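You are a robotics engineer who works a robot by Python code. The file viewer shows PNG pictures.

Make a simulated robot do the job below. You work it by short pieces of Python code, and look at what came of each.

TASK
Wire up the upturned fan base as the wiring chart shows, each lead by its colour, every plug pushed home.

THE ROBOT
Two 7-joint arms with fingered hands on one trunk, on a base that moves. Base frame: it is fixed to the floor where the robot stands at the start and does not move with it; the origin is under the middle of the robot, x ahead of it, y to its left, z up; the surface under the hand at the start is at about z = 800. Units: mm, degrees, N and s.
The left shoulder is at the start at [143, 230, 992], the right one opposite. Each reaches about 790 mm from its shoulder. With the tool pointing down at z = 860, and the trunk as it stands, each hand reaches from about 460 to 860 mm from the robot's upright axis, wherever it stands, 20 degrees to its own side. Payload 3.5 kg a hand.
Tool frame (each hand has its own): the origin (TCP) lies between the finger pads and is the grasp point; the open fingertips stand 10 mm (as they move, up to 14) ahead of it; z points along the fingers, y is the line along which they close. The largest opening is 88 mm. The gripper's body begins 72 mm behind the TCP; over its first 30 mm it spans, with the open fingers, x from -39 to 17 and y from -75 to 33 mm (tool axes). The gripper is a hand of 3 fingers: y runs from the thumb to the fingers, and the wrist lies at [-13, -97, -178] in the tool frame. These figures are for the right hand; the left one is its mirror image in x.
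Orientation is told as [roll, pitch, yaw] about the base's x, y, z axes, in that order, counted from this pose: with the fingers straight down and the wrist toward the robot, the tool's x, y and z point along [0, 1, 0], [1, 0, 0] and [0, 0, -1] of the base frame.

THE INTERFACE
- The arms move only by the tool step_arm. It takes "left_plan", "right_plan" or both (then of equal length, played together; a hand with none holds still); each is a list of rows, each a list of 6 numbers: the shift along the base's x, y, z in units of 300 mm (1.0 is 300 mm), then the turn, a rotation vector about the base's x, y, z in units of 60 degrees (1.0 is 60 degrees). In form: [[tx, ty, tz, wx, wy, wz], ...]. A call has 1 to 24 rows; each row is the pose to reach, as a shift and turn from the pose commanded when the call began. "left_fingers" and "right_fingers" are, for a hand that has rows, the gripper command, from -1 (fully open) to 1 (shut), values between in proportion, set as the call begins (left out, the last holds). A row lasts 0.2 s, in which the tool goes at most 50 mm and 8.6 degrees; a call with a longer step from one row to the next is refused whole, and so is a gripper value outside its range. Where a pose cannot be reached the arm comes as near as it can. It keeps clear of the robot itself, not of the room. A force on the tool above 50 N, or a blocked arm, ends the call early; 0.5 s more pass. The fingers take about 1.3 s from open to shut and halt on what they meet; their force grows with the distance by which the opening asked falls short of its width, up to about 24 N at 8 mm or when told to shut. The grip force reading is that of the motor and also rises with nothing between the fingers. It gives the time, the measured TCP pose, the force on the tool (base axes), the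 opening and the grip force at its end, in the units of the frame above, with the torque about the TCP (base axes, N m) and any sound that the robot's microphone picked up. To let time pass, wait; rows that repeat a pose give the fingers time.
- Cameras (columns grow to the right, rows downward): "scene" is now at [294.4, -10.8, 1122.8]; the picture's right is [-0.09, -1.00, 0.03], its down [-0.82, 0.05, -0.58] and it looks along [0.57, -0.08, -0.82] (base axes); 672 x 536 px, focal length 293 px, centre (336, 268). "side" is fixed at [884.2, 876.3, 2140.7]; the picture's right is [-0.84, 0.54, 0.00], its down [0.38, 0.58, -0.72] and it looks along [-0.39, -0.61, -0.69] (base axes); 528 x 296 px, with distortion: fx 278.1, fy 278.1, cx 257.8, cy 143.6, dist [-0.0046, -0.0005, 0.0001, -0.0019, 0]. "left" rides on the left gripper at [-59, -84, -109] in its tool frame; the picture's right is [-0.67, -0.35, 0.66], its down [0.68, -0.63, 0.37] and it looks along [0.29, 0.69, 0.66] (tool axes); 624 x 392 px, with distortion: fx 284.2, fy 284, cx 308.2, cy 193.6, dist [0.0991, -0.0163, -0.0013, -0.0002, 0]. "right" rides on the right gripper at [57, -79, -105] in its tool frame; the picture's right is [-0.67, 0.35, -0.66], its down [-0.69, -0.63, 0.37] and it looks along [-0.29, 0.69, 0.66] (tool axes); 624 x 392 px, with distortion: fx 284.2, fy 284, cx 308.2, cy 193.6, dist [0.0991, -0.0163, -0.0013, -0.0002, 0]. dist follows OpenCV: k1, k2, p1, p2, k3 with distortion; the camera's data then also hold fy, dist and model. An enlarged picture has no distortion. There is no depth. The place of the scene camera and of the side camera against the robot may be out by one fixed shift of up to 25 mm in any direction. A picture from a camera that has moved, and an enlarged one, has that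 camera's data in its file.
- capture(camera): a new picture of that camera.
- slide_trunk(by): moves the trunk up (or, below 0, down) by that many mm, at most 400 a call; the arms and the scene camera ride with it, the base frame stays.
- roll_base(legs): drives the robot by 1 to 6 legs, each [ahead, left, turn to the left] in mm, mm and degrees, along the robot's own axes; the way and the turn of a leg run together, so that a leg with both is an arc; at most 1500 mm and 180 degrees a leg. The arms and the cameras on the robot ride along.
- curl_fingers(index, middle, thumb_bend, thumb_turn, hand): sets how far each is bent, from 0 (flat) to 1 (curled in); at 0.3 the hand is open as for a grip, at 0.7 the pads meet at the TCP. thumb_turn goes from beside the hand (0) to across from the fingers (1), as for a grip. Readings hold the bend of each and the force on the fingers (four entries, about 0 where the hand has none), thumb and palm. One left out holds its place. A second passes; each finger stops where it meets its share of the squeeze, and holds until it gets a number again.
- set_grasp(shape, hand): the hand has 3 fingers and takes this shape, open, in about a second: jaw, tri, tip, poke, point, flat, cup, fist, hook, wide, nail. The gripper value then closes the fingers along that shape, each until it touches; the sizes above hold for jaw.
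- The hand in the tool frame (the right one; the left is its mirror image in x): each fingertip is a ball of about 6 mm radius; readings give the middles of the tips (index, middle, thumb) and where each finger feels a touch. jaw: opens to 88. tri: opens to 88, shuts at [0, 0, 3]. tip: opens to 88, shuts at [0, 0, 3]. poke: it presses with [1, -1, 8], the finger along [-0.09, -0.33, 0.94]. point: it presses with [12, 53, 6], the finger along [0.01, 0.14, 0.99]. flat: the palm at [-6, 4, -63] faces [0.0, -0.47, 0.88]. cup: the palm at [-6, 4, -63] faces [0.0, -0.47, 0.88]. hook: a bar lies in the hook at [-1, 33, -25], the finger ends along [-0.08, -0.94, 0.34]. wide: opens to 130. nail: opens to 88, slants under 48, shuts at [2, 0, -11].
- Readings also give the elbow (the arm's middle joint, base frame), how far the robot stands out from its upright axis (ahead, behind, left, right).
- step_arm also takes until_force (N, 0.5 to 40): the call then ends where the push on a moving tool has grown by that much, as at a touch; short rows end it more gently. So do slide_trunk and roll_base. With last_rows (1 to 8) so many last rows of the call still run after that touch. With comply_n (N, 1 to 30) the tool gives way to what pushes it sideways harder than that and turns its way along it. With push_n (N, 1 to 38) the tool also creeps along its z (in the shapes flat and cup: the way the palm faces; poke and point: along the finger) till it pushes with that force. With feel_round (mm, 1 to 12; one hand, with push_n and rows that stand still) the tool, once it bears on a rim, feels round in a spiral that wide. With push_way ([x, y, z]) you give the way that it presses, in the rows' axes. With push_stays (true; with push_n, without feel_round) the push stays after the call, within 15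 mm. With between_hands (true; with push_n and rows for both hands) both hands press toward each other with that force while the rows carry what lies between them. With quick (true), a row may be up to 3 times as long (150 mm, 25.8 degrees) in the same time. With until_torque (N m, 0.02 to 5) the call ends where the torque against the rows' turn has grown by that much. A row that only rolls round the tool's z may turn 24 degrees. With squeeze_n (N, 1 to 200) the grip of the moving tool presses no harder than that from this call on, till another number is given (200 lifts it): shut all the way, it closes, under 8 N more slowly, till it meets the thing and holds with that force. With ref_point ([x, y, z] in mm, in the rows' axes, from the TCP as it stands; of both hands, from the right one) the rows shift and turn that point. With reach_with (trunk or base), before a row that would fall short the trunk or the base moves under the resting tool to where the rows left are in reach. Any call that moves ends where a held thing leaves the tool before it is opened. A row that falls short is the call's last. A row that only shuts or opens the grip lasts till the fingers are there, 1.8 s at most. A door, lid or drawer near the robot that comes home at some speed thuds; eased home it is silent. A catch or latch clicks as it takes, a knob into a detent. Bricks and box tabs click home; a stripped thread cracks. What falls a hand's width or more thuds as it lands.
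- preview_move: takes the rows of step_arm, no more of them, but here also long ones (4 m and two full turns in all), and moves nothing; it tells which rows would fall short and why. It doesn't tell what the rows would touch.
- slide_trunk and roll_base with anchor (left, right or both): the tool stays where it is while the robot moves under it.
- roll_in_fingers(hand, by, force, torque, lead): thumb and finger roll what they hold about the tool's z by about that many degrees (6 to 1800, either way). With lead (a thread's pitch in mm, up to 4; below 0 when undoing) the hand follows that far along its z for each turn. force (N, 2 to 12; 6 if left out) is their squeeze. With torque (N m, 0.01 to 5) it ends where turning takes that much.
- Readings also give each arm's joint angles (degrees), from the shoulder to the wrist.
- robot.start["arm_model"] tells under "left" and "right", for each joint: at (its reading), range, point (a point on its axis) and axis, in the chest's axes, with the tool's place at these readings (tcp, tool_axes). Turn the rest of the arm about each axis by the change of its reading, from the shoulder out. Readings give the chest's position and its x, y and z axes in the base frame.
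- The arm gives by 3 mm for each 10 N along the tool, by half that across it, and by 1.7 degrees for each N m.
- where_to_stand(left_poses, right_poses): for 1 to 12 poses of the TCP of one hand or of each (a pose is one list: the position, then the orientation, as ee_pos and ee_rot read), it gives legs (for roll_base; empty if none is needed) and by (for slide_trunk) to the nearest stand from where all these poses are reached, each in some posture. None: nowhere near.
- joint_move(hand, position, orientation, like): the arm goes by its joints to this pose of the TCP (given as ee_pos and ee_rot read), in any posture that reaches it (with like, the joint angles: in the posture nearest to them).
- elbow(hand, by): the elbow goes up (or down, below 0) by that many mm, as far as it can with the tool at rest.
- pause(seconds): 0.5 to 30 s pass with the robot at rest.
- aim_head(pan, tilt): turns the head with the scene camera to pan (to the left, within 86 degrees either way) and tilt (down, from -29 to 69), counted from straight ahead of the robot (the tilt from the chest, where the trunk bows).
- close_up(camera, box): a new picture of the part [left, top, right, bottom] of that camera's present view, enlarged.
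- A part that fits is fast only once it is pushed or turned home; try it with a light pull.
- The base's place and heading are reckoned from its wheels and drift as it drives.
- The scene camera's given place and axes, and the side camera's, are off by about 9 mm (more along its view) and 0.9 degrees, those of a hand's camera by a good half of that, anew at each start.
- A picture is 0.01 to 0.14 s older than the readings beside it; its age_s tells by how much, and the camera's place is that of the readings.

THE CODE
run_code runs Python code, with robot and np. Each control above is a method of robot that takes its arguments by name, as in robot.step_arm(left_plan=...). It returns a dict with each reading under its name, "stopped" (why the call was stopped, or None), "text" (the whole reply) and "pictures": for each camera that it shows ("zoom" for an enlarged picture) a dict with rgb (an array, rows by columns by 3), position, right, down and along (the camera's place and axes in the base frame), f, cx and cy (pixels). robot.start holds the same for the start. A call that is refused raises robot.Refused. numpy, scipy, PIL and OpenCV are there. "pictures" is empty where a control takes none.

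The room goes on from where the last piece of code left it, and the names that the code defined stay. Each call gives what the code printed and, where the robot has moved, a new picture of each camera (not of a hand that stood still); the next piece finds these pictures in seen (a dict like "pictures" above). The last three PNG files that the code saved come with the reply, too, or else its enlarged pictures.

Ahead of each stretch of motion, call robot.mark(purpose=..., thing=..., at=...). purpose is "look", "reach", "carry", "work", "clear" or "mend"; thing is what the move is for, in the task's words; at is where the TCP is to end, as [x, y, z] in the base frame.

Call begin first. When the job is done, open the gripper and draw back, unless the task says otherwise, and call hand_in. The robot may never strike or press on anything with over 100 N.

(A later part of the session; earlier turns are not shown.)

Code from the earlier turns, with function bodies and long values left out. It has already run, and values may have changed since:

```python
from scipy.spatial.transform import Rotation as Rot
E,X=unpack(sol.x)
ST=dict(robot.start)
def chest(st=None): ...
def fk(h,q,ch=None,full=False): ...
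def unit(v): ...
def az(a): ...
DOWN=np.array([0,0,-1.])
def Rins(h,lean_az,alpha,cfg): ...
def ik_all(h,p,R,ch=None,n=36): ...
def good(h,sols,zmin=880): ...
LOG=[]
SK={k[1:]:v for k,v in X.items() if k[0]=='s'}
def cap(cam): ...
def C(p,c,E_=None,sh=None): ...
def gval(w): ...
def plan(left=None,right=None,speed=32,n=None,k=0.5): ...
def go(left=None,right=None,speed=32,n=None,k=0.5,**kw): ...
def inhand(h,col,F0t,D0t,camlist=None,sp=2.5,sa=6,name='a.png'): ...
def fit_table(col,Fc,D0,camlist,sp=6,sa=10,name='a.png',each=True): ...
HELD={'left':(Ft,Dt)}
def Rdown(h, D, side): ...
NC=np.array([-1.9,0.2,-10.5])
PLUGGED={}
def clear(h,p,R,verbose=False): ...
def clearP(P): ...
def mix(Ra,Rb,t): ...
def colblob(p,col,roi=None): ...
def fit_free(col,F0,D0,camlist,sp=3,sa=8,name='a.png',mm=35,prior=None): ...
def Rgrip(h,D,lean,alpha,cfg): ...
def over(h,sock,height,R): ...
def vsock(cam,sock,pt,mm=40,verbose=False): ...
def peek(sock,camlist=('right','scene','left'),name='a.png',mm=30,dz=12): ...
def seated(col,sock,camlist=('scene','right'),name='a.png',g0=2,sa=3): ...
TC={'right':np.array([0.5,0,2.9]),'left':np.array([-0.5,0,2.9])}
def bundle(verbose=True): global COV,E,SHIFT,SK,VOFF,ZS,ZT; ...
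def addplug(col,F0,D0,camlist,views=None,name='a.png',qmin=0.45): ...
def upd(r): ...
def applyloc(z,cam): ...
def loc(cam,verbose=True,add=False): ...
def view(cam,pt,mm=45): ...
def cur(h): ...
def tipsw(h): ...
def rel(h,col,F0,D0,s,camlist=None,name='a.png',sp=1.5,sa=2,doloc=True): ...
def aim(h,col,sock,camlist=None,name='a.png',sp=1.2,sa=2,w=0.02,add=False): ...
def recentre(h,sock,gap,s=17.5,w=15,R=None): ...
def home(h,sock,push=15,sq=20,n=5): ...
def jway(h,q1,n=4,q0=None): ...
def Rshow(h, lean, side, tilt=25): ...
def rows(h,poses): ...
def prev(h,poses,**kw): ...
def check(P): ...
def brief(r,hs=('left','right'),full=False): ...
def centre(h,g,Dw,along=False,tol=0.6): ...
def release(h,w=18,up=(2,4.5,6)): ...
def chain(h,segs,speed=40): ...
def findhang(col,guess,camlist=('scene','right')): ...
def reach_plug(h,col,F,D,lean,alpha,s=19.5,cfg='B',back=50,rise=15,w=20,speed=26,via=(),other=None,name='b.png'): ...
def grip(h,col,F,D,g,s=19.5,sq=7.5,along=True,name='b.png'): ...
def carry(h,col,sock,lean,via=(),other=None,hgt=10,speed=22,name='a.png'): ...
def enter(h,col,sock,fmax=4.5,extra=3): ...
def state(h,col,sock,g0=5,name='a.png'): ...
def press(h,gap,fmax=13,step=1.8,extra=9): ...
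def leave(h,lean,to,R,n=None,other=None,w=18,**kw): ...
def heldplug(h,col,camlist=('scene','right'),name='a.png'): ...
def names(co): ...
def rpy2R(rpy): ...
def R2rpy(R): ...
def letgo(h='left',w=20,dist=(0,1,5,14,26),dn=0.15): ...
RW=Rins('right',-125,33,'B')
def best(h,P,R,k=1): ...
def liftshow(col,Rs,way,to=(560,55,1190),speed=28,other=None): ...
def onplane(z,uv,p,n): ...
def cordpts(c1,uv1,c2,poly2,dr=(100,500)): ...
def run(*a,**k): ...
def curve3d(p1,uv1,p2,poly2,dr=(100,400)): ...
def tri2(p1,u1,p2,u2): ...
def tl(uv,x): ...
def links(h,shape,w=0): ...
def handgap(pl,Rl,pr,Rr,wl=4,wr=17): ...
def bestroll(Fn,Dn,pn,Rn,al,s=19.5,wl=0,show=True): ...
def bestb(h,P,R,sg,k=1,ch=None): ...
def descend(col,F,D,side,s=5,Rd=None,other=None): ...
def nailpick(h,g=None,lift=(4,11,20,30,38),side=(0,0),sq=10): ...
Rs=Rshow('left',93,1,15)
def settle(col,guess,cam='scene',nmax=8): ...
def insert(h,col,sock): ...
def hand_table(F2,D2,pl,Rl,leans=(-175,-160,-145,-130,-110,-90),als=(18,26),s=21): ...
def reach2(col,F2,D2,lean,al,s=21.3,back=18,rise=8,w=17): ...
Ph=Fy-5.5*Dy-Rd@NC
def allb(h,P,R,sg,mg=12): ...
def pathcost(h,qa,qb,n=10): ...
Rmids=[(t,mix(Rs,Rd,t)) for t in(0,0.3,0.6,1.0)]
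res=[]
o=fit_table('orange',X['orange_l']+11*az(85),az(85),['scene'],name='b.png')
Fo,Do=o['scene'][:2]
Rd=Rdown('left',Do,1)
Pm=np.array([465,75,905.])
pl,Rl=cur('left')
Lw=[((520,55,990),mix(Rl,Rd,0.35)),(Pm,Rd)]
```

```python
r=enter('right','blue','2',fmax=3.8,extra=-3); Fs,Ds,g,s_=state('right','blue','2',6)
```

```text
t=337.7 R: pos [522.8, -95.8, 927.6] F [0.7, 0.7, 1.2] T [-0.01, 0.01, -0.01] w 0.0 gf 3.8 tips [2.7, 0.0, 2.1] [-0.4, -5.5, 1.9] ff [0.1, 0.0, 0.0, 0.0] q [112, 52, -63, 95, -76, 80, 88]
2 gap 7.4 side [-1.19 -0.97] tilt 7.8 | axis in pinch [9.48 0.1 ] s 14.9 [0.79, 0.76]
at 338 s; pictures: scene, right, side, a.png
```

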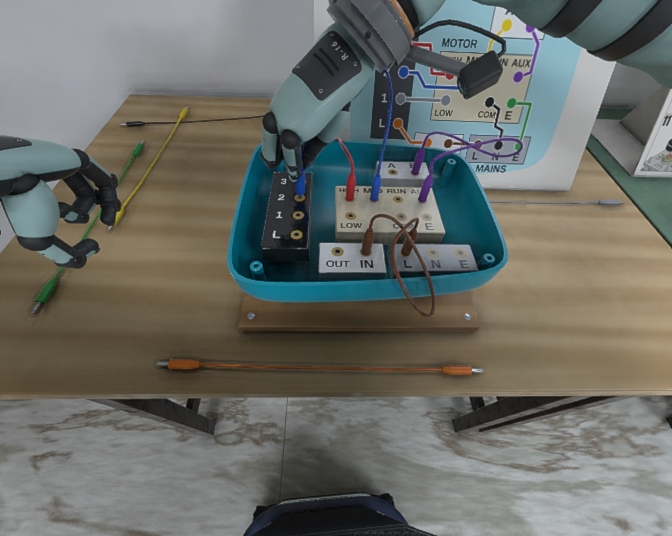

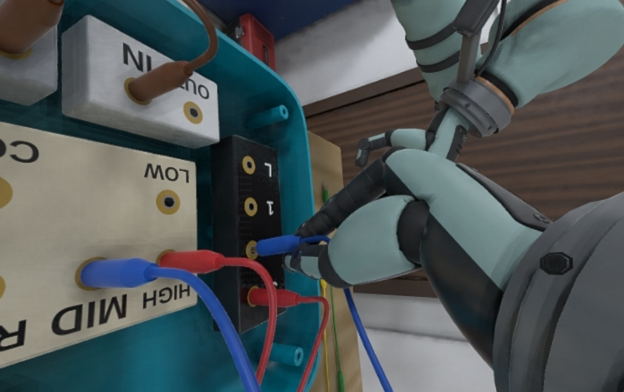

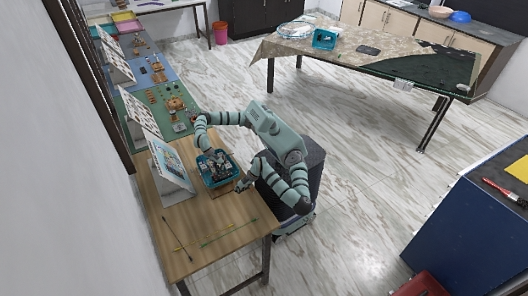

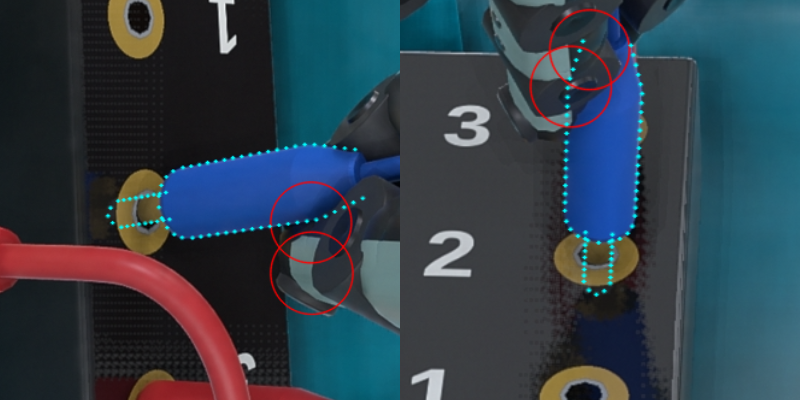

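```python
TC['right']=np.array([-0.2,-0.8,2.9])
p0,Ra=cur('right'); Pg=(Fs-Ds*19.5)*0.65+0.35*(SK['2']+[0,0,26.5])-Ra@TC['right']
r=run({'right':[(p0+(Pg-p0)*t,Ra) for t in(0,0.1,0.55,1,1)]},rf=gval(15),quiet=True)
Fs,Ds,g,s_=state('right','blue','2',6)
```

```text
2 gap 7.4 side [-1.4  -0.81] tilt 7.0 | axis in pinch [ 0.6 -2.9] s 19.3 [0.74, 0.89]
at 340 s; pictures: scene, right, side, a.png
```

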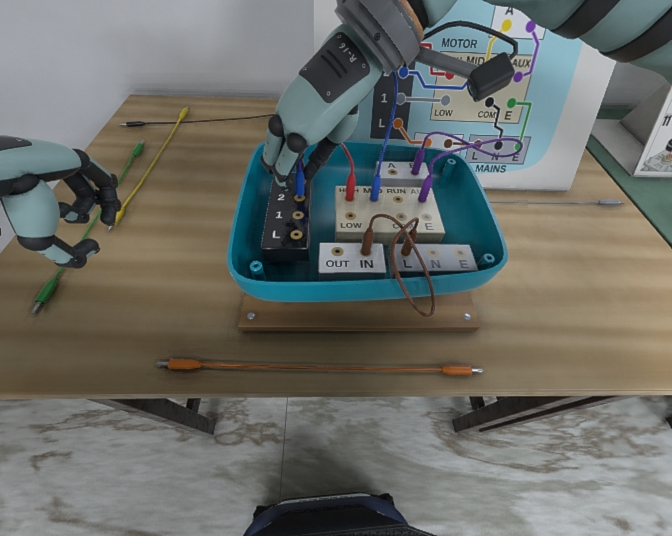

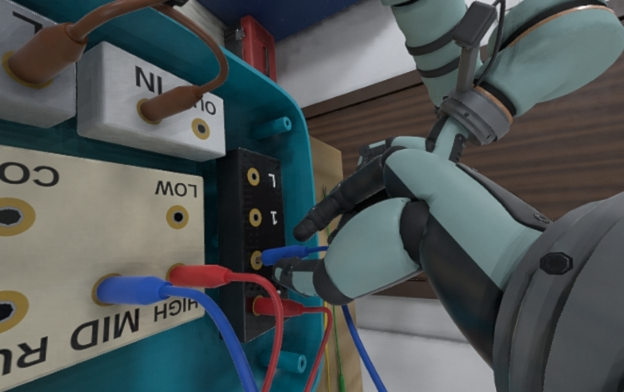

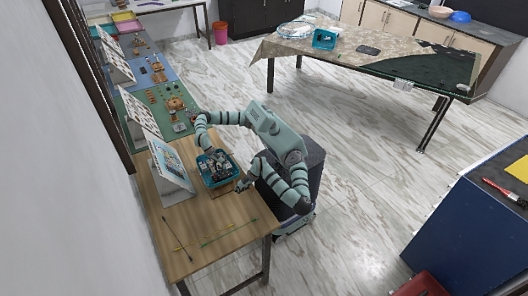

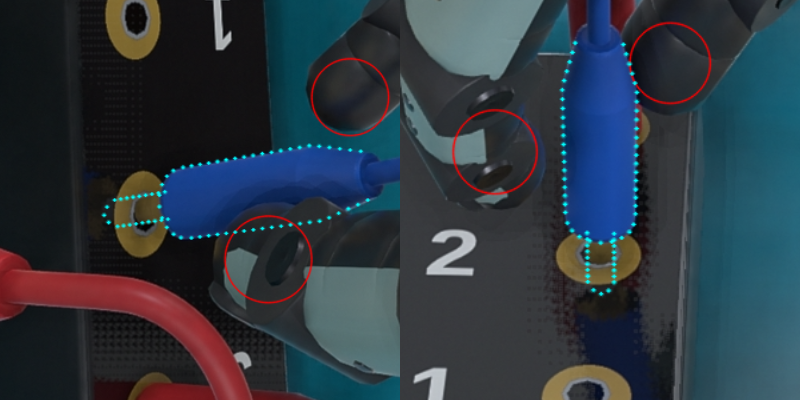

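```python
centre('right',g,Ds)
r=run({'right':[cur('right')]*2},rf=1,squeeze_n=7.5)
Fs,Ds,g,s_=state('right','blue','2',7)
if ST['right_grip_force']>5.5 and abs(g[0])<1.6:
    p0,Ra=cur('right'); e=SK['2']-(Fs-Ds*s_); e[2]=0; print('straighten',e)
    r=run({'right':[(p0+e*t+[0,0,-dz],Ra) for t,dz in((0.5,0.2),(1,0.6),(1,1.5),(1,2.5))]},until_force=4.5)
    Fs,Ds,g,s_=state('right','blue','2',6)
```

```text
t=342.7 R: pos [514.0, -102.7, 930.3] F [1.4, 0.4, -0.3] T [0.0, 0.01, 0.02] w 4.9 gf 3.6 tips [1.8, 6.6, 3.2] [-1.0, -10.1, 1.7] ff [2.7, 0.1, 3.1, 0.0] q [112, 54, -63, 98, -76, 79, 88]
  >> right_mean force: [0.24, 0.06, 0.35] | right_touch: [[-1.3, 4.2, 4.8], -, [-1.2, -4.8, 3.1]]
2 gap 7.4 side [-0.94 -0.31] tilt 4.4 | axis in pinch [-3.35 -0.87] s 21.4 [0.63, 0.57]
at 343 s; pictures: scene, right, side, a.png
```

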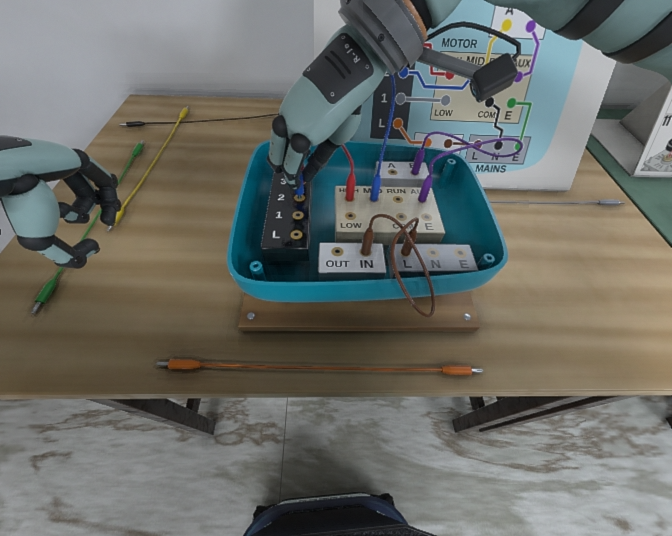

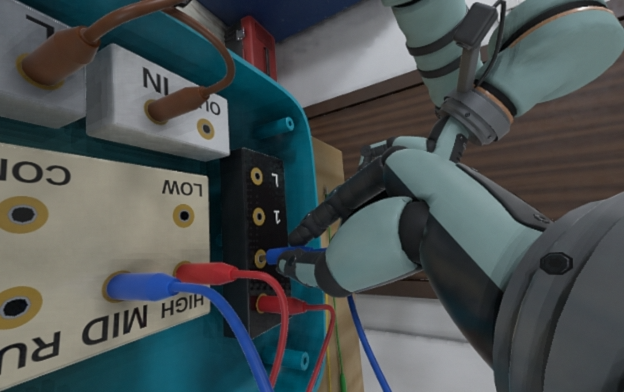

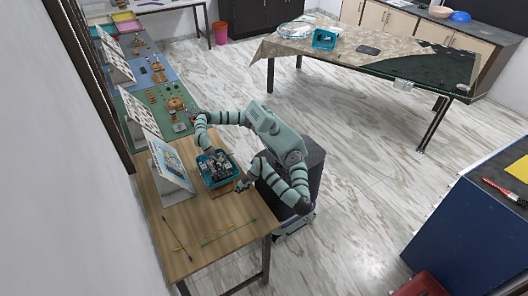

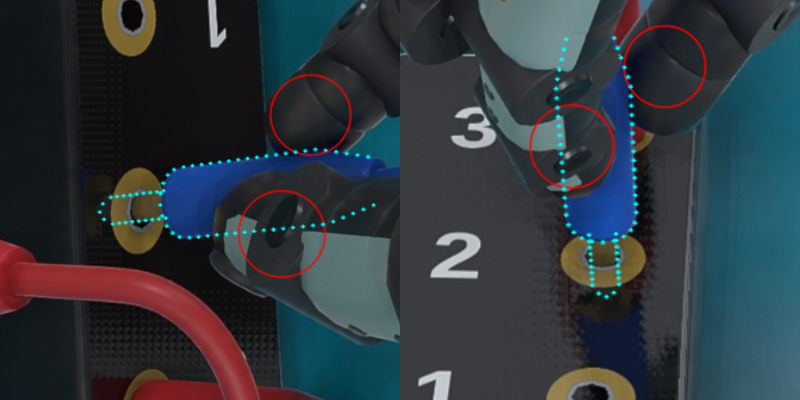

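```python
p0,Ra=cur('right'); e=SK['2']-(Fs-Ds*s_); e[2]=0; print('straighten',e)
r=run({'right':[(p0+e*t+[0,0,-dz],Ra) for t,dz in((0.6,0.4),(1.1,1.4),(1.2,2.8))]},until_force=4)
Fs,Ds,g,s_=state('right','blue','2',6)
```

```text
straighten [2.53 0.76 0.  ]
t=343.8 R: pos [517.2, -101.4, 927.8] F [0.1, 0.1, 2.7] T [0.01, 0.0, 0.02] w 4.6 gf 5.4 tips [1.8, 6.6, 3.2] [-1.0, -10.1, 1.7] ff [3.5, 0.1, 3.7, 0.0] q [112, 54, -63, 97, -76, 80, 88]
  >> right_touch: [[-1.7, 4.2, 3.9], -, [-1.5, -3.6, 3.0]]
2 gap 6.6 side [0.19 0.37] tilt 2.0 | axis in pinch [-3.69  0.09] s 19.8 [0.64, 0.54]
at 344 s; pictures: scene, right, side, a.png
```

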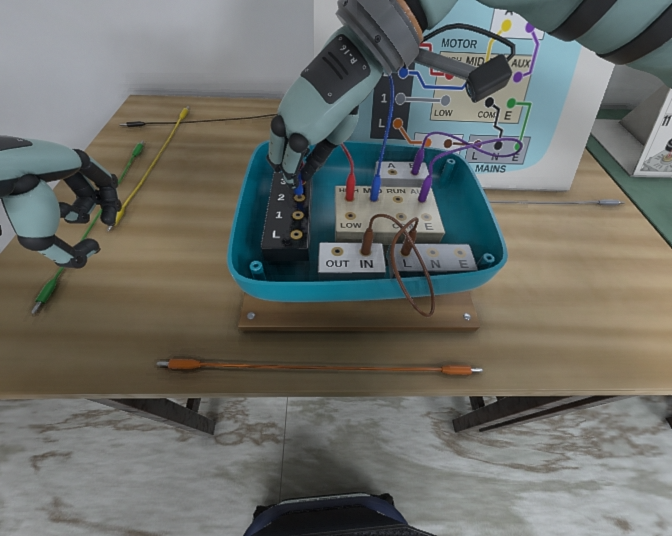

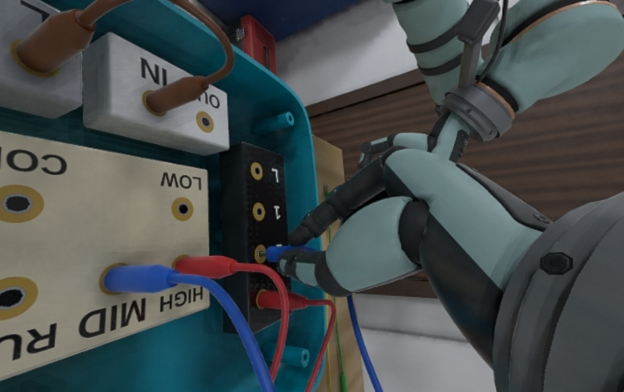

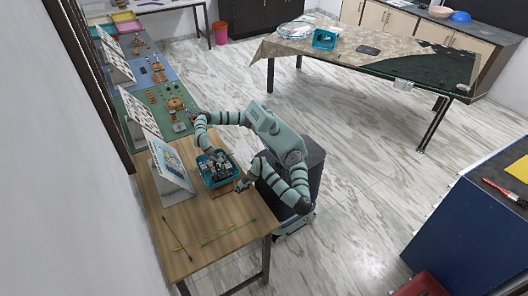

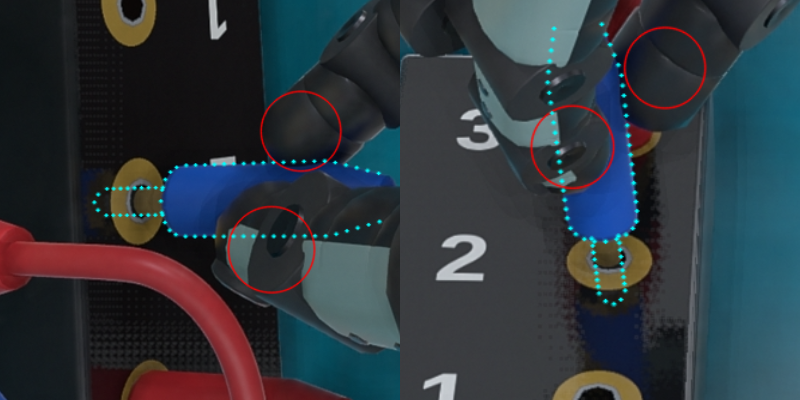

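```python
TC['right']=np.array([0.2,-0.8,2.9])
p0,Ra=cur('right'); Pg=(Fs-Ds*19)-Ra@TC['right']
r=run({'right':[(p0+(Pg-p0)*t,Ra) for t in(0,0.3,1,1)]},rf=gval(14),quiet=True)
Fs,Ds,g,s_=state('right','blue','2',6)
```

```text
2 gap 6.6 side [0.29 0.37] tilt 2.0 | axis in pinch [-0.28 -1.23] s 18.9 [0.84, 0.9]
at 346 s; pictures: scene, right, side, a.png
```

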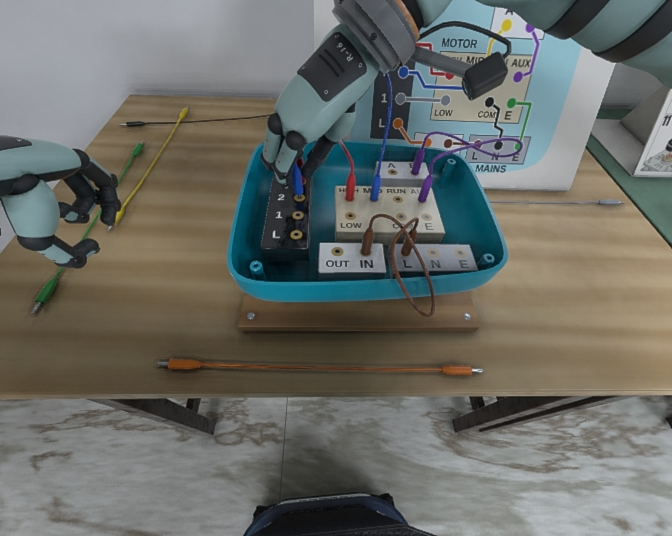

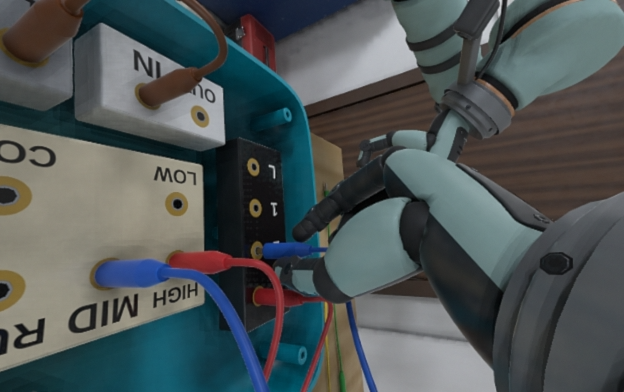

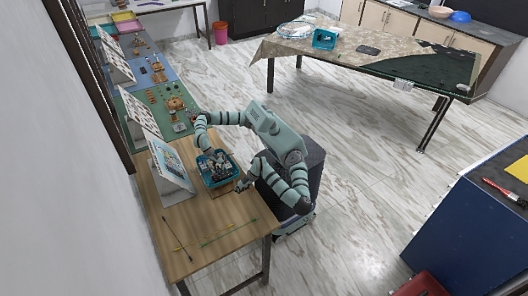

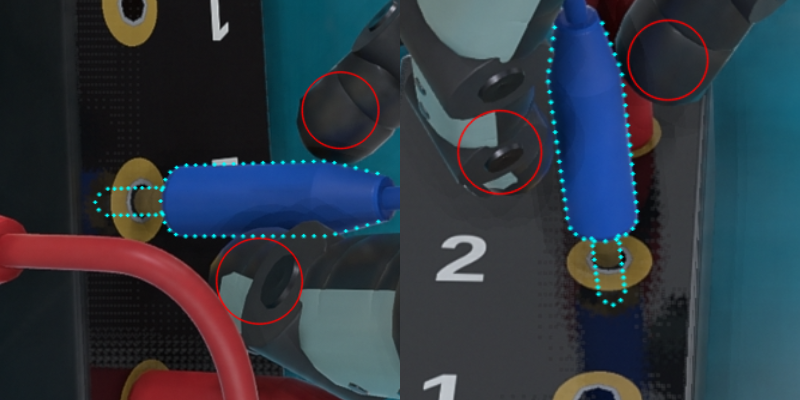

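```python
r=run({'right':[cur('right')]*2},rf=1,squeeze_n=8)
Fs,Ds,g,s_=state('right','blue','2',6)
if ST['right_grip_force']>6 and abs(g[0])<1.8:
    r=press('right',(Fs-SK['2'])[2],fmax=12,extra=7); Fs,Ds,g,s_=state('right','blue','2',1)
```

```text
t=347.0 R: pos [519.6, -99.0, 928.2] F [-0.4, -0.5, 2.2] T [0.02, 0.0, -0.03] w 0.1 gf 8.2 tips [0.9, 7.6, 3.8] [0.1, -8.8, 2.9] ff [9.1, 0.0, 9.1, 0.1] q [112, 53, -63, 96, -76, 80, 88]
  >> right_mean force: [-0.09, -0.15, 0.42] | right_touch: [[1.5, 3.9, 3.7], -, [-0.3, -4.1, 3.0]]
2 gap 6.6 side [0.3  0.47] tilt 2.5 | axis in pinch [-0.61 -0.93] s 19.4 [0.71, 0.61]
t=348.8 R: pos [519.0, -99.1, 920.1] F [-0.3, -0.4, 10.4] T [-0.03, 0.02, -0.01] w 0.1 gf 8.1 tips [0.9, 7.6, 3.8] [-1.4, -8.4, 3.2] ff [10.0, 0.1, 10.8, 0.1] q [111, 53, -63, 97, -76, 78, 88]
  >> right_touch: [[-0.1, 3.9, 4.2], -, [-1.6, -5.0, 3.7]] | heard: snap
2 gap 0.2 side [0.07 0.32] tilt 2.2 | axis in pinch [ 0.02 -0.09] s 17.5 [0.62, 0.52]
at 349 s; pictures: scene, right, side, a.png
```

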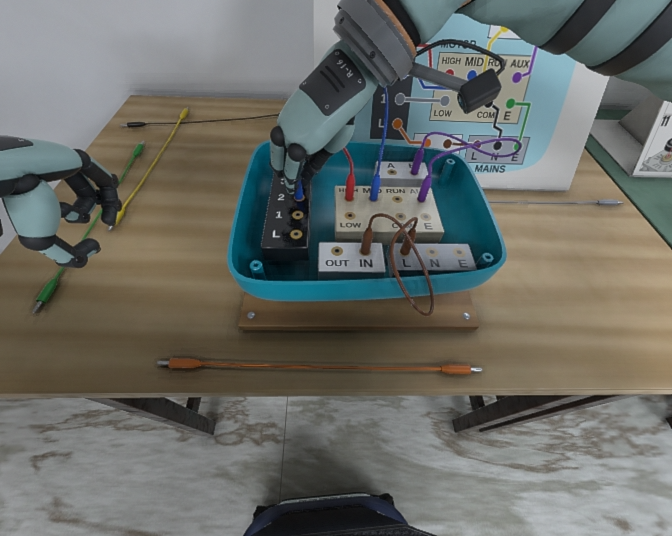

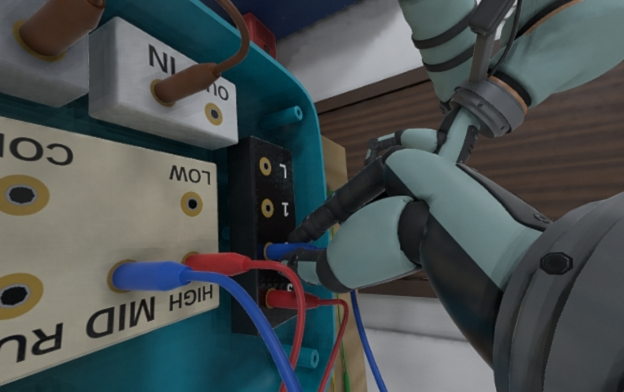

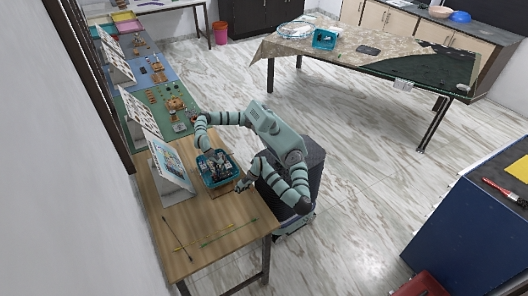

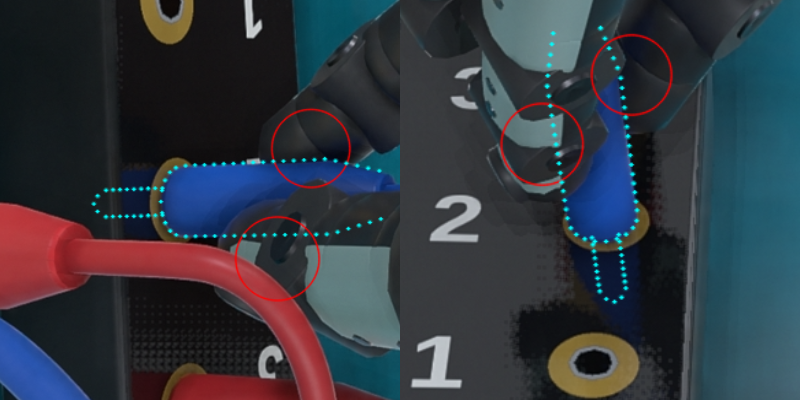

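```python
PLUGGED['2']='blue'
PW=np.array([485,-135,1035.])
robot.mark(purpose='clear',thing='blue lead',at=[float(v) for v in PW])
release('right',16); HELD.pop('right',None); p0,Ra=cur('right')
r=run(plan(right=[(p0+az(-140)*24+[0,0,22],Ra),(PW,RW)],speed=24,k=0.8),quiet=True,rf=gval(20))
seated('blue','2',('scene',),g0=0.5); seated('blue','MID',('scene',),g0=0.5,name='b.png')
Rd=Rdown('left',Do,1); Pt=Fo-5.5*Do-Rd@NC; Pt[2]=794
def pose6(p,R): return [float(v) for v in np.r_[p,R2rpy(R)]]
print(robot.where_to_stand(left_poses=[pose6(Pt,Rd),pose6(Pt+[0,0,45],Rd)])['text'])
print(prev('left',[(Pt+[0,0,40],Rd),(Pt,Rd)]))
print([(x['time_s'],x['chest position'],x['chest axes'][0],x['trunk travel left (down, up)']) for x in LOG[:3] if 'chest position' in x])
```

```text
2 front - socket [-0.07  0.02  0.46] dir [-0.01 -0.01 -1.  ] tilt 0.9 [0.91]
MID front - socket [ 0.06 -0.06  0.22] dir [ 0.01 -0.01 -1.  ] tilt 0.8 [0.87]
legs: [[-75.0, 0.0, 0.0]]
by: 0.0
left hand would fall short: row 1, 2 (row 1: joint 4 at its end (1 is at the shoulder); short by 96.0 mm and 0.0 degrees; the last pose is in reach with the trunk moved by 100.0 mm; with reach_with the robot looks for a place from which the rows are in reach)
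[(0.9, [86.5, 0.1, 978.5], [0.9282, -0.0001, -0.372], [-75.0, 380.0]), (2.7, [85.1, -112.8, 978.3], [0.9282, -0.0002, -0.3721], [-75.0, 380.0]), (8.4, [87.6, -112.8, 975.0], [0.926, 0.0002, -0.3775], [-75.0, 380.0])]
at 352 s; pictures: scene, right, side, a.png, b.png
```

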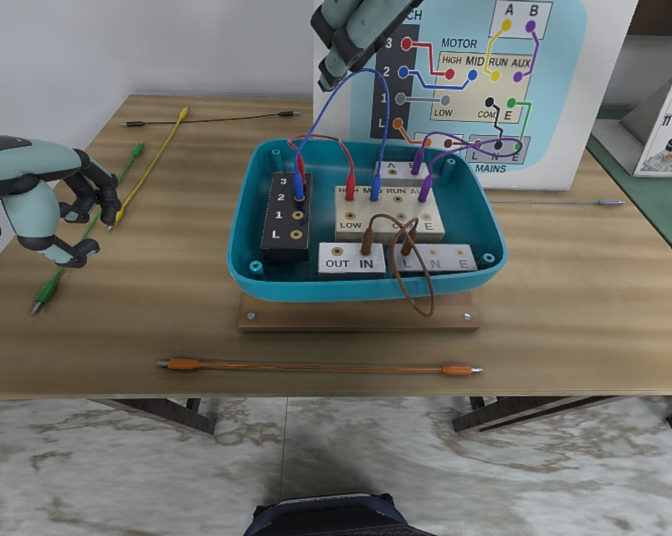

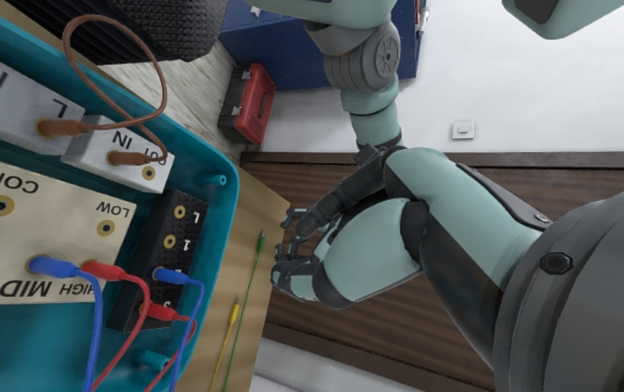

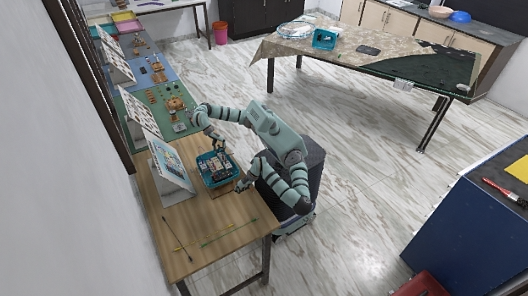

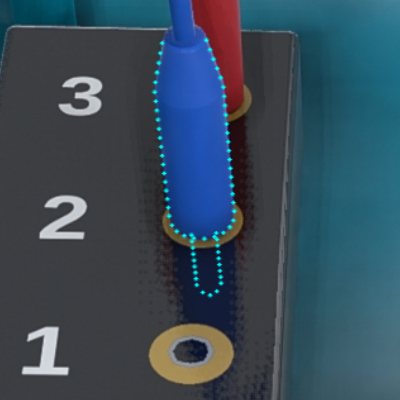

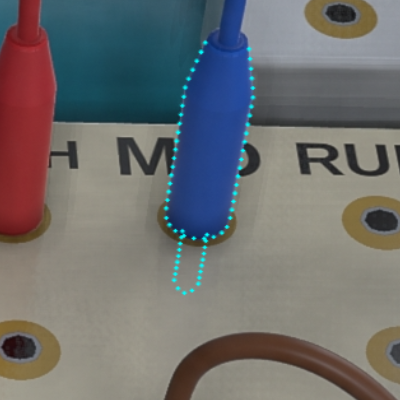

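```python
robot.mark(purpose='reach',thing='orange lead',at=[float(v) for v in Pt])
r=upd(robot.slide_trunk(by=110,anchor='both')); brief(r); print(chest(),ST['trunk travel left (down, up)'])
print(prev('left',[(Pt+[0,0,40],Rd),(Pt,Rd)]))
loc('scene'); print(C(cap('scene'),'scene')['position'])
```

```text
t=354.0 L: pos [465.6, 75.0, 903.5] F [-0.3, -0.3, 0.0] T [-0.03, 0.01, -0.02] w 19.1 gf 0.0 tips [-2.0, 15.9, -9.6] [-2.0, -16.4, -11.4] ff [0.0, 0.0, 0.0, 0.1] q [61, 69, -47, 134, 79, -100, 101]
 R: pos [486.2, -137.9, 1034.4] F [0.2, -0.7, 0.4] T [0.0, -0.01, 0.0] w 22.2 gf 0.1 tips [-0.1, 16.8, 3.0] [0.1, -16.3, 2.0] ff [0.0, 0.0, 0.0, 0.0] q [94, 56, -63, 96, -70, 79, 59]
(array([  33.1, -111.9, 1103.5]), array([[ 0.98, -0.  ,  0.2 ],
       [ 0.  ,  1.  ,  0.  ],
       [-0.2 , -0.  ,  0.98]])) [-185.0, 270.0]
every row is in reach
 loc scene 10 sockets: shift [ 0.22 -0.05 -0.81] turn [0.01 0.05 0.01]
[ 194.61 -112.39 1272.35]
at 354 s; pictures: scene, side, 1894_zoom.png, 1895_zoom.png
```

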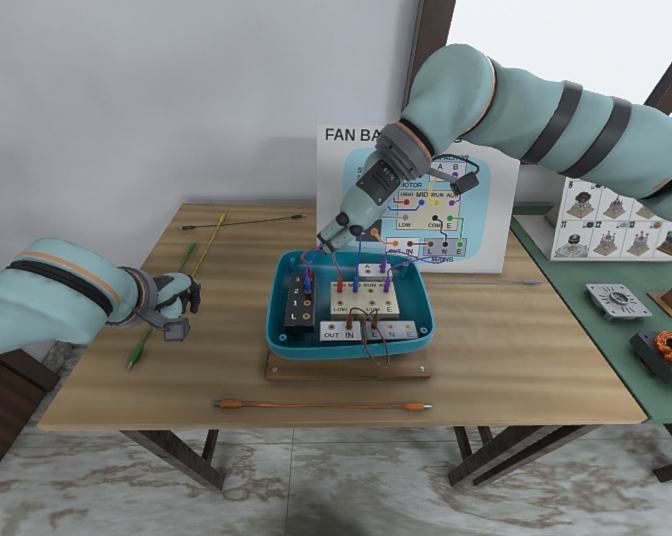

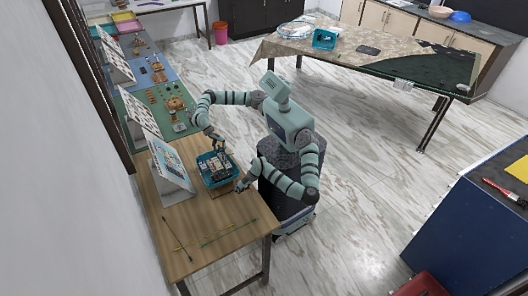

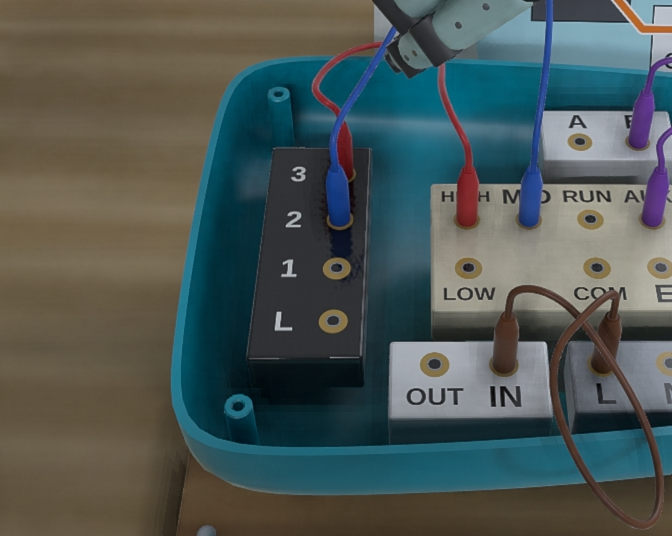

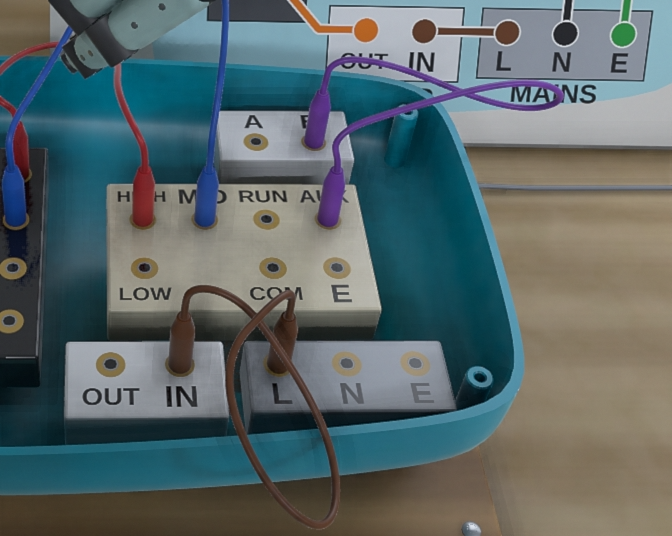

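```python
Ph=Pt.copy(); Ph[2]=828
r=go(left=[(Ph+[12,6,35],Rd),(Ph,Rd)],speed=26,k=0.8,lf=gval(19))
o=fit_table('orange',Fo,Do,['left','scene'],sp=3,sa=5)
F=o['left'][0]; D=unit(o['left'][1]+Do); g=descend('orange',F,D,1,s=5.5)
```

```text
t=355.7 L: pos [382.6, 35.2, 828.5] F [-0.3, -0.4, -0.4] T [-0.01, -0.03, 0.03] w 19.4 gf 0.1 tips [-2.0, 15.9, -9.6] [-1.8, -16.3, -10.8] ff [0.0, 0.1, 0.0, 0.1] q [26, 36, -32, 144, 62, -132, 98]
orange left [382.94  38.61 804.49] az 85.2 [0.68]
orange scene [383.11  39.4  804.49] az 84.9 [0.46]
orange left [382.02  39.17 804.49] az 84.9 [0.95]
grip pt in tool [-1.58 -0.11 -7.6 ] tips [[-2.0, 15.9, -9.6], [6.7, -3.2, -39.3], [-1.8, -16.3, -10.8]] [381.8, 35.3, 796.9]
at 357 s; pictures: scene, left, side, a.png, b.png
```

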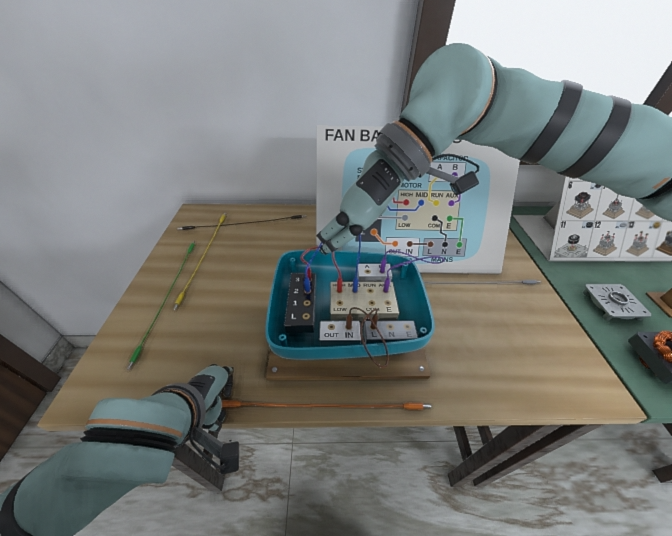

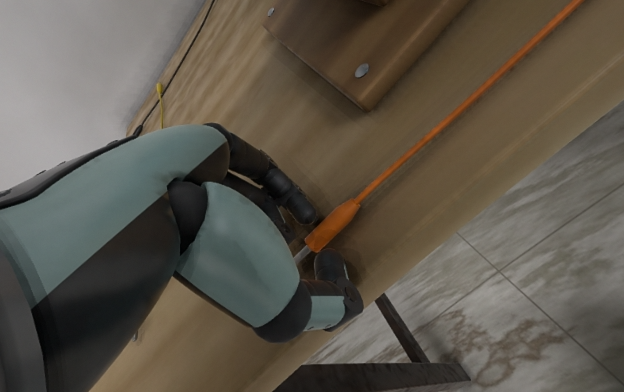

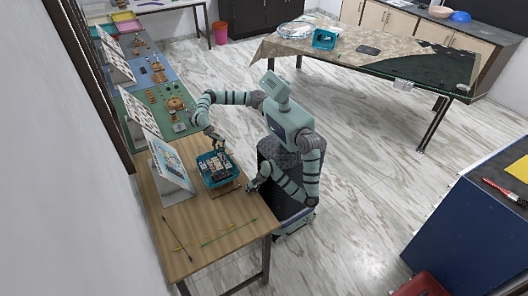

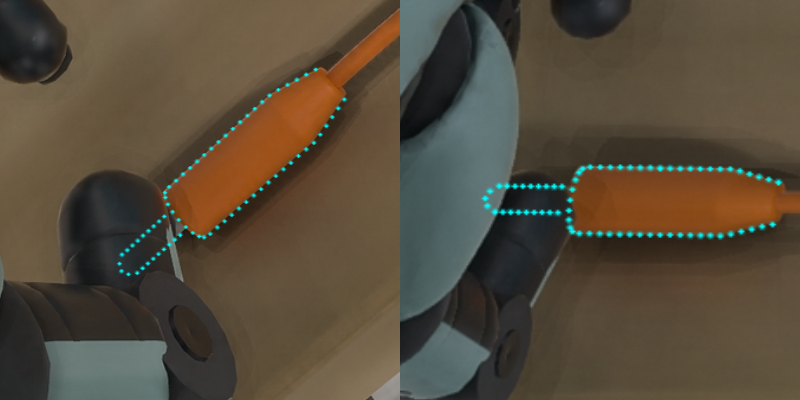

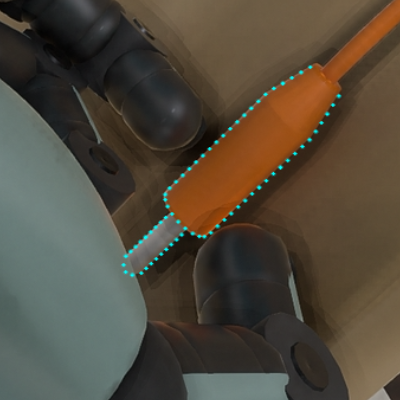

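```python
robot.mark(purpose='carry',thing='orange lead',at=[520.,55.,1190.])
r=nailpick('left',g,side=(14,10),sq=8)
Ft,Dt=inhand('left','orange',np.array([3,-1.5,-8.5]),np.array([1,0,0.]),['left','scene'],sp=2,sa=8); HELD['left']=(Ft,Dt)
for P_ in([500,55,1190],[540,55,1190],[500,-10,1012],[540,-20,1012]): print(P_,bestb('left',P_,Rs,-1))
for P_ in([500,25,990],[540,25,990]): print(P_,best('right',P_,RW))
for sock,al,ls in(('OUT',33,(-95,-110,-125,-140)),('SL',20,(-125,-140,-155,-170))):
    for lean in ls:
        Ri=Rins('right',lean,al,'B'); P_=SK[sock]+[0,0,18]; print(sock,lean,clear('right',P_,Ri),best('right',P_,Ri))
```

```text
t=357.1 L: pos [381.7, 36.0, 796.7] F [0.4, -1.1, 4.4] T [-0.01, 0.03, 0.0] w 19.7 gf 0.1 tips [-1.9, 16.8, -11.2] [-1.8, -16.3, -10.8] ff [2.1, 0.0, 1.9, 0.0] q [23, 38, -36, 141, 51, -120, 92]
  >> left_mean force: [0.71, 0.31, 0.89] | left_touch: [[-5.4, 12.5, -4.4], -, [-0.5, -13.6, -5.5]]
t=358.2 L: pos [382.1, 35.8, 796.4] F [0.7, -0.6, 3.3] T [-0.01, 0.03, 0.03] w 5.7 gf 6.3 tips [-2.9, 7.3, -10.4] [-1.6, -12.1, -10.5] ff [3.5, 0.0, 2.5, 0.0] q [23, 38, -36, 141, 51, -120, 92]
  >> left_mean force: [0.66, -0.04, 3.69] | left_touch: [[-4.3, 4.4, -7.8], -, [-1.2, -6.9, -8.7]]
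t=359.6 L: pos [395.9, 44.9, 832.6] F [0.7, -0.1, -0.1] T [0.02, 0.02, 0.0] w 3.2 gf 7.8 tips [-2.4, 6.4, -10.5] [-2.8, -9.9, -12.4] ff [6.7, 0.1, 6.1, 0.0] q [27, 38, -29, 142, 63, -129, 95]
  >> left_touch: [[-2.0, 1.9, -9.3], -, [-2.0, -6.1, -10.5]]
in hand: front [ 4.53  0.92 -6.16] dir [0.98 0.16 0.08] alpha 85.1 q [0.59, 0.29] | world tip [400.65  62.84 837.62] dir [ 0.25  0.97 -0.08]
[500, 55, 1190] [([43, 78, -4, 121, 109, -45, 92], 23)]
[540, 55, 1190] [([52, 75, -13, 112, 111, -45, 86], 32)]
[500, -10, 1012] [([39, 71, -34, 125, 56, -20, 109], 19)]
[540, -20, 1012] [([47, 66, -39, 116, 65, -20, 99], 28)]
[500, 25, 990] [([106, 30, -81, 74, -59, 64, 57], 53)]
[540, 25, 990] []
OUT -95 (20.6, 'plugs', 'cam') [([89, 47, -76, 87, -71, 93, 17], 57)]
OUT -110 (20.3, 'plugs', 'thumb') [([89, 53, -77, 96, -65, 75, 35], 48)]
OUT -125 (14.8, 'plugs', 'thumb') [([89, 58, -79, 106, -65, 57, 56], 38)]
OUT -140 (8.8, 'plugs', 'thumb') [([91, 61, -83, 114, -72, 40, 83], 30)]
SL -125 (22.6, 'plugs', 'thumb') [([95, 44, -80, 89, -70, 73, 60], 55)]
SL -140 (28.6, 'plugs', 'thumb') [([96, 48, -82, 97, -71, 58, 83], 47)]
SL -155 (22.2, 'plugs', 'thumb') [([98, 51, -85, 105, -81, 45, 111], 39)]
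SL -170 (17.2, 'plugs', 'thumb') [([74, 44, -56, 111, -123, 69, 132], 33)]
at 360 s; pictures: scene, left, side, a.png
```

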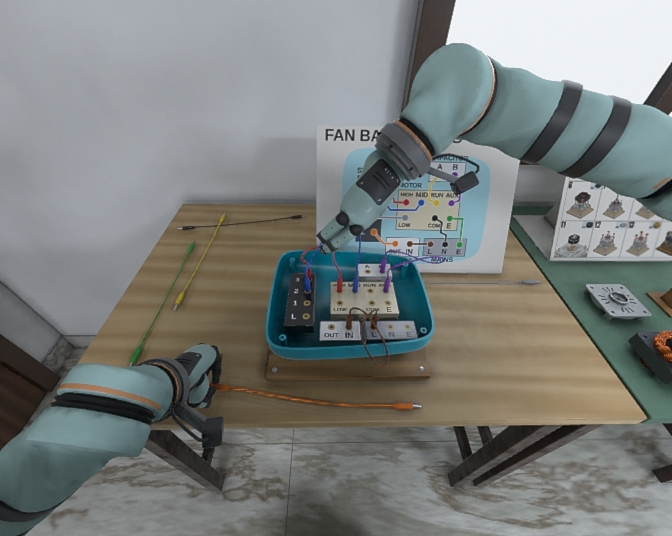

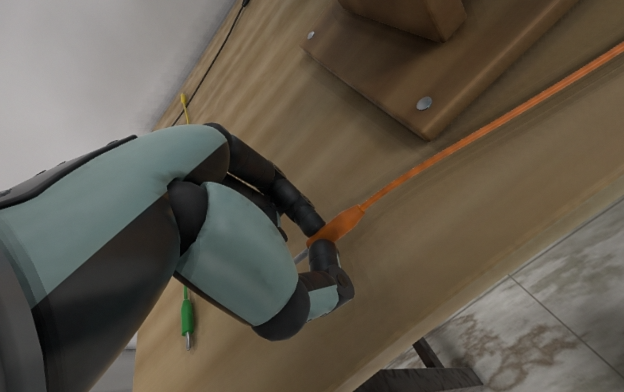

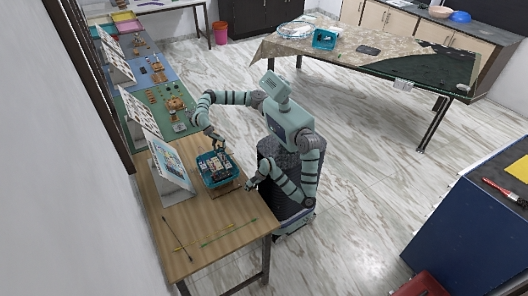

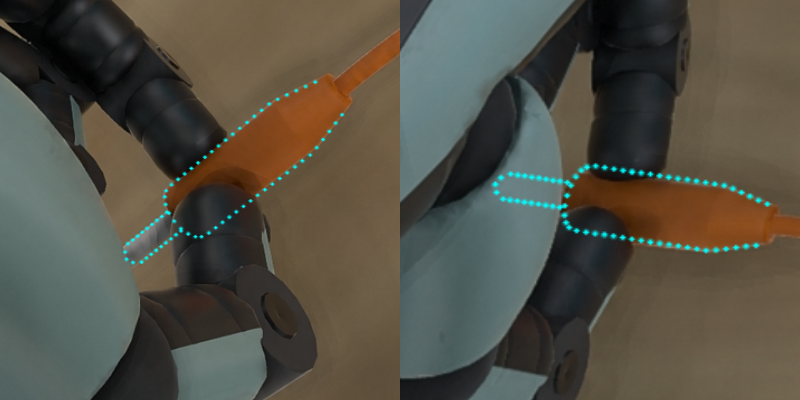

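```python
for lean in(70,80,93):
    Rq=Rshow('left',lean,1,15); print(lean,[bestb('left',P_,Rq,-1) for P_ in([480,50,1190],[480,10,1015])])
Rs=Rshow('left',82,1,15)
r=liftshow('orange',Rs,[((420,100,900),0.25),((440,120,1000),0.65),((465,85,1110),1.0)],to=(480,50,1190),speed=24)
settle('orange',np.array([476,22,983.]))
hp=findhang('orange',np.array([476,22,983.])); print(hp)
```

```text
70 [[([50, 62, 0, 106, 139, -74, 72], 25)], [([30, 41, -1, 111, 122, -74, 58], 33)]]
80 [[([45, 76, -5, 115, 133, -52, 71], 29)], [([32, 68, -22, 119, 119, -31, 49], 25)]]
93 [[([42, 92, -10, 125, 113, -29, 87], 19)], [([29, 72, -24, 129, 65, -21, 99], 15)]]
t=363.9 L: pos [481.0, 50.2, 1188.2] F [0.2, 0.8, -0.1] T [0.0, -0.04, 0.02] w 2.0 gf 7.7 tips [-3.2, 4.8, -9.6] [-1.9, -9.5, -11.1] ff [6.0, 0.0, 5.9, 0.0] q [51, 50, 11, 116, 119, -85, 97]
  >> left_touch: [[-2.0, 2.2, -7.8], -, [-1.4, -6.9, -9.1]]
[232. 284.] [8.95 1.66]
[225. 282.] [1.04 0.61]
[223. 281.] [0.13 0.24]
  scene expected [215.13 280.2 ] found [223.36 280.71]
  right expected [314.28 246.93] found [314.1  241.35]
(array([470.71,   9.27, 986.73]), [np.float64(0.05273711127377078), np.float64(0.05273711127382287)])
at 368 s; pictures: scene, left, side
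```

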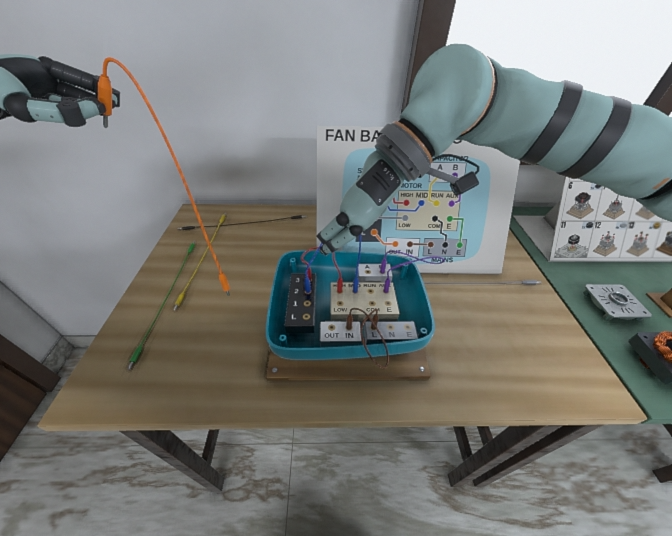

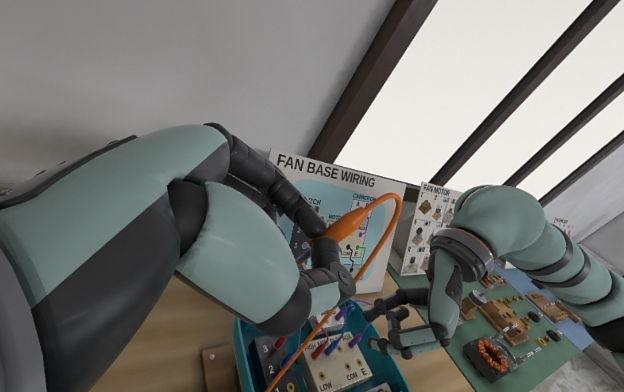

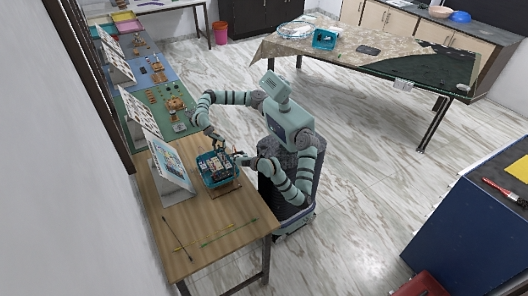

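```python
for c in('scene','right'): loc(c,False)
F,D=fit_free('orange',hp[0]+[0,0,-13],DOWN,['scene','right'],sp=4,sa=6)
F,D,g=reach_plug('right','orange',F,D,-120,33,s=19)
```

```text
orange front [471.12   9.33 968.86] dir [-0.  0. -1.] tilt 0.3 [0.79, 0.76]
t=370.3 R: pos [469.6, 8.7, 991.1] F [0.4, 0.4, 0.1] T [-0.02, 0.01, -0.05] w 22.2 gf 0.1 tips [-0.1, 16.8, 3.0] [0.1, -16.3, 2.0] ff [0.0, 0.0, 0.0, 0.0] q [98, 32, -68, 83, -75, 71, 63]
  >> left_touch: [[-1.8, 1.9, -8.1], -, [-3.0, -7.0, -9.4]]
 loc right no sockets
 loc scene 9 sockets: shift [ 0.22 -0.03 -0.8 ] turn [0.01 0.05 0.02]
grip point in tool [-1.02 -0.55  4.39] dir [ 0.55 -0.01  0.83] q [0.82, 0.38] world front [471.72  11.1  968.99] dir [ 0.   -0.01 -1.  ]
at 370 s; pictures: scene, right, side, a.png, b.png
```

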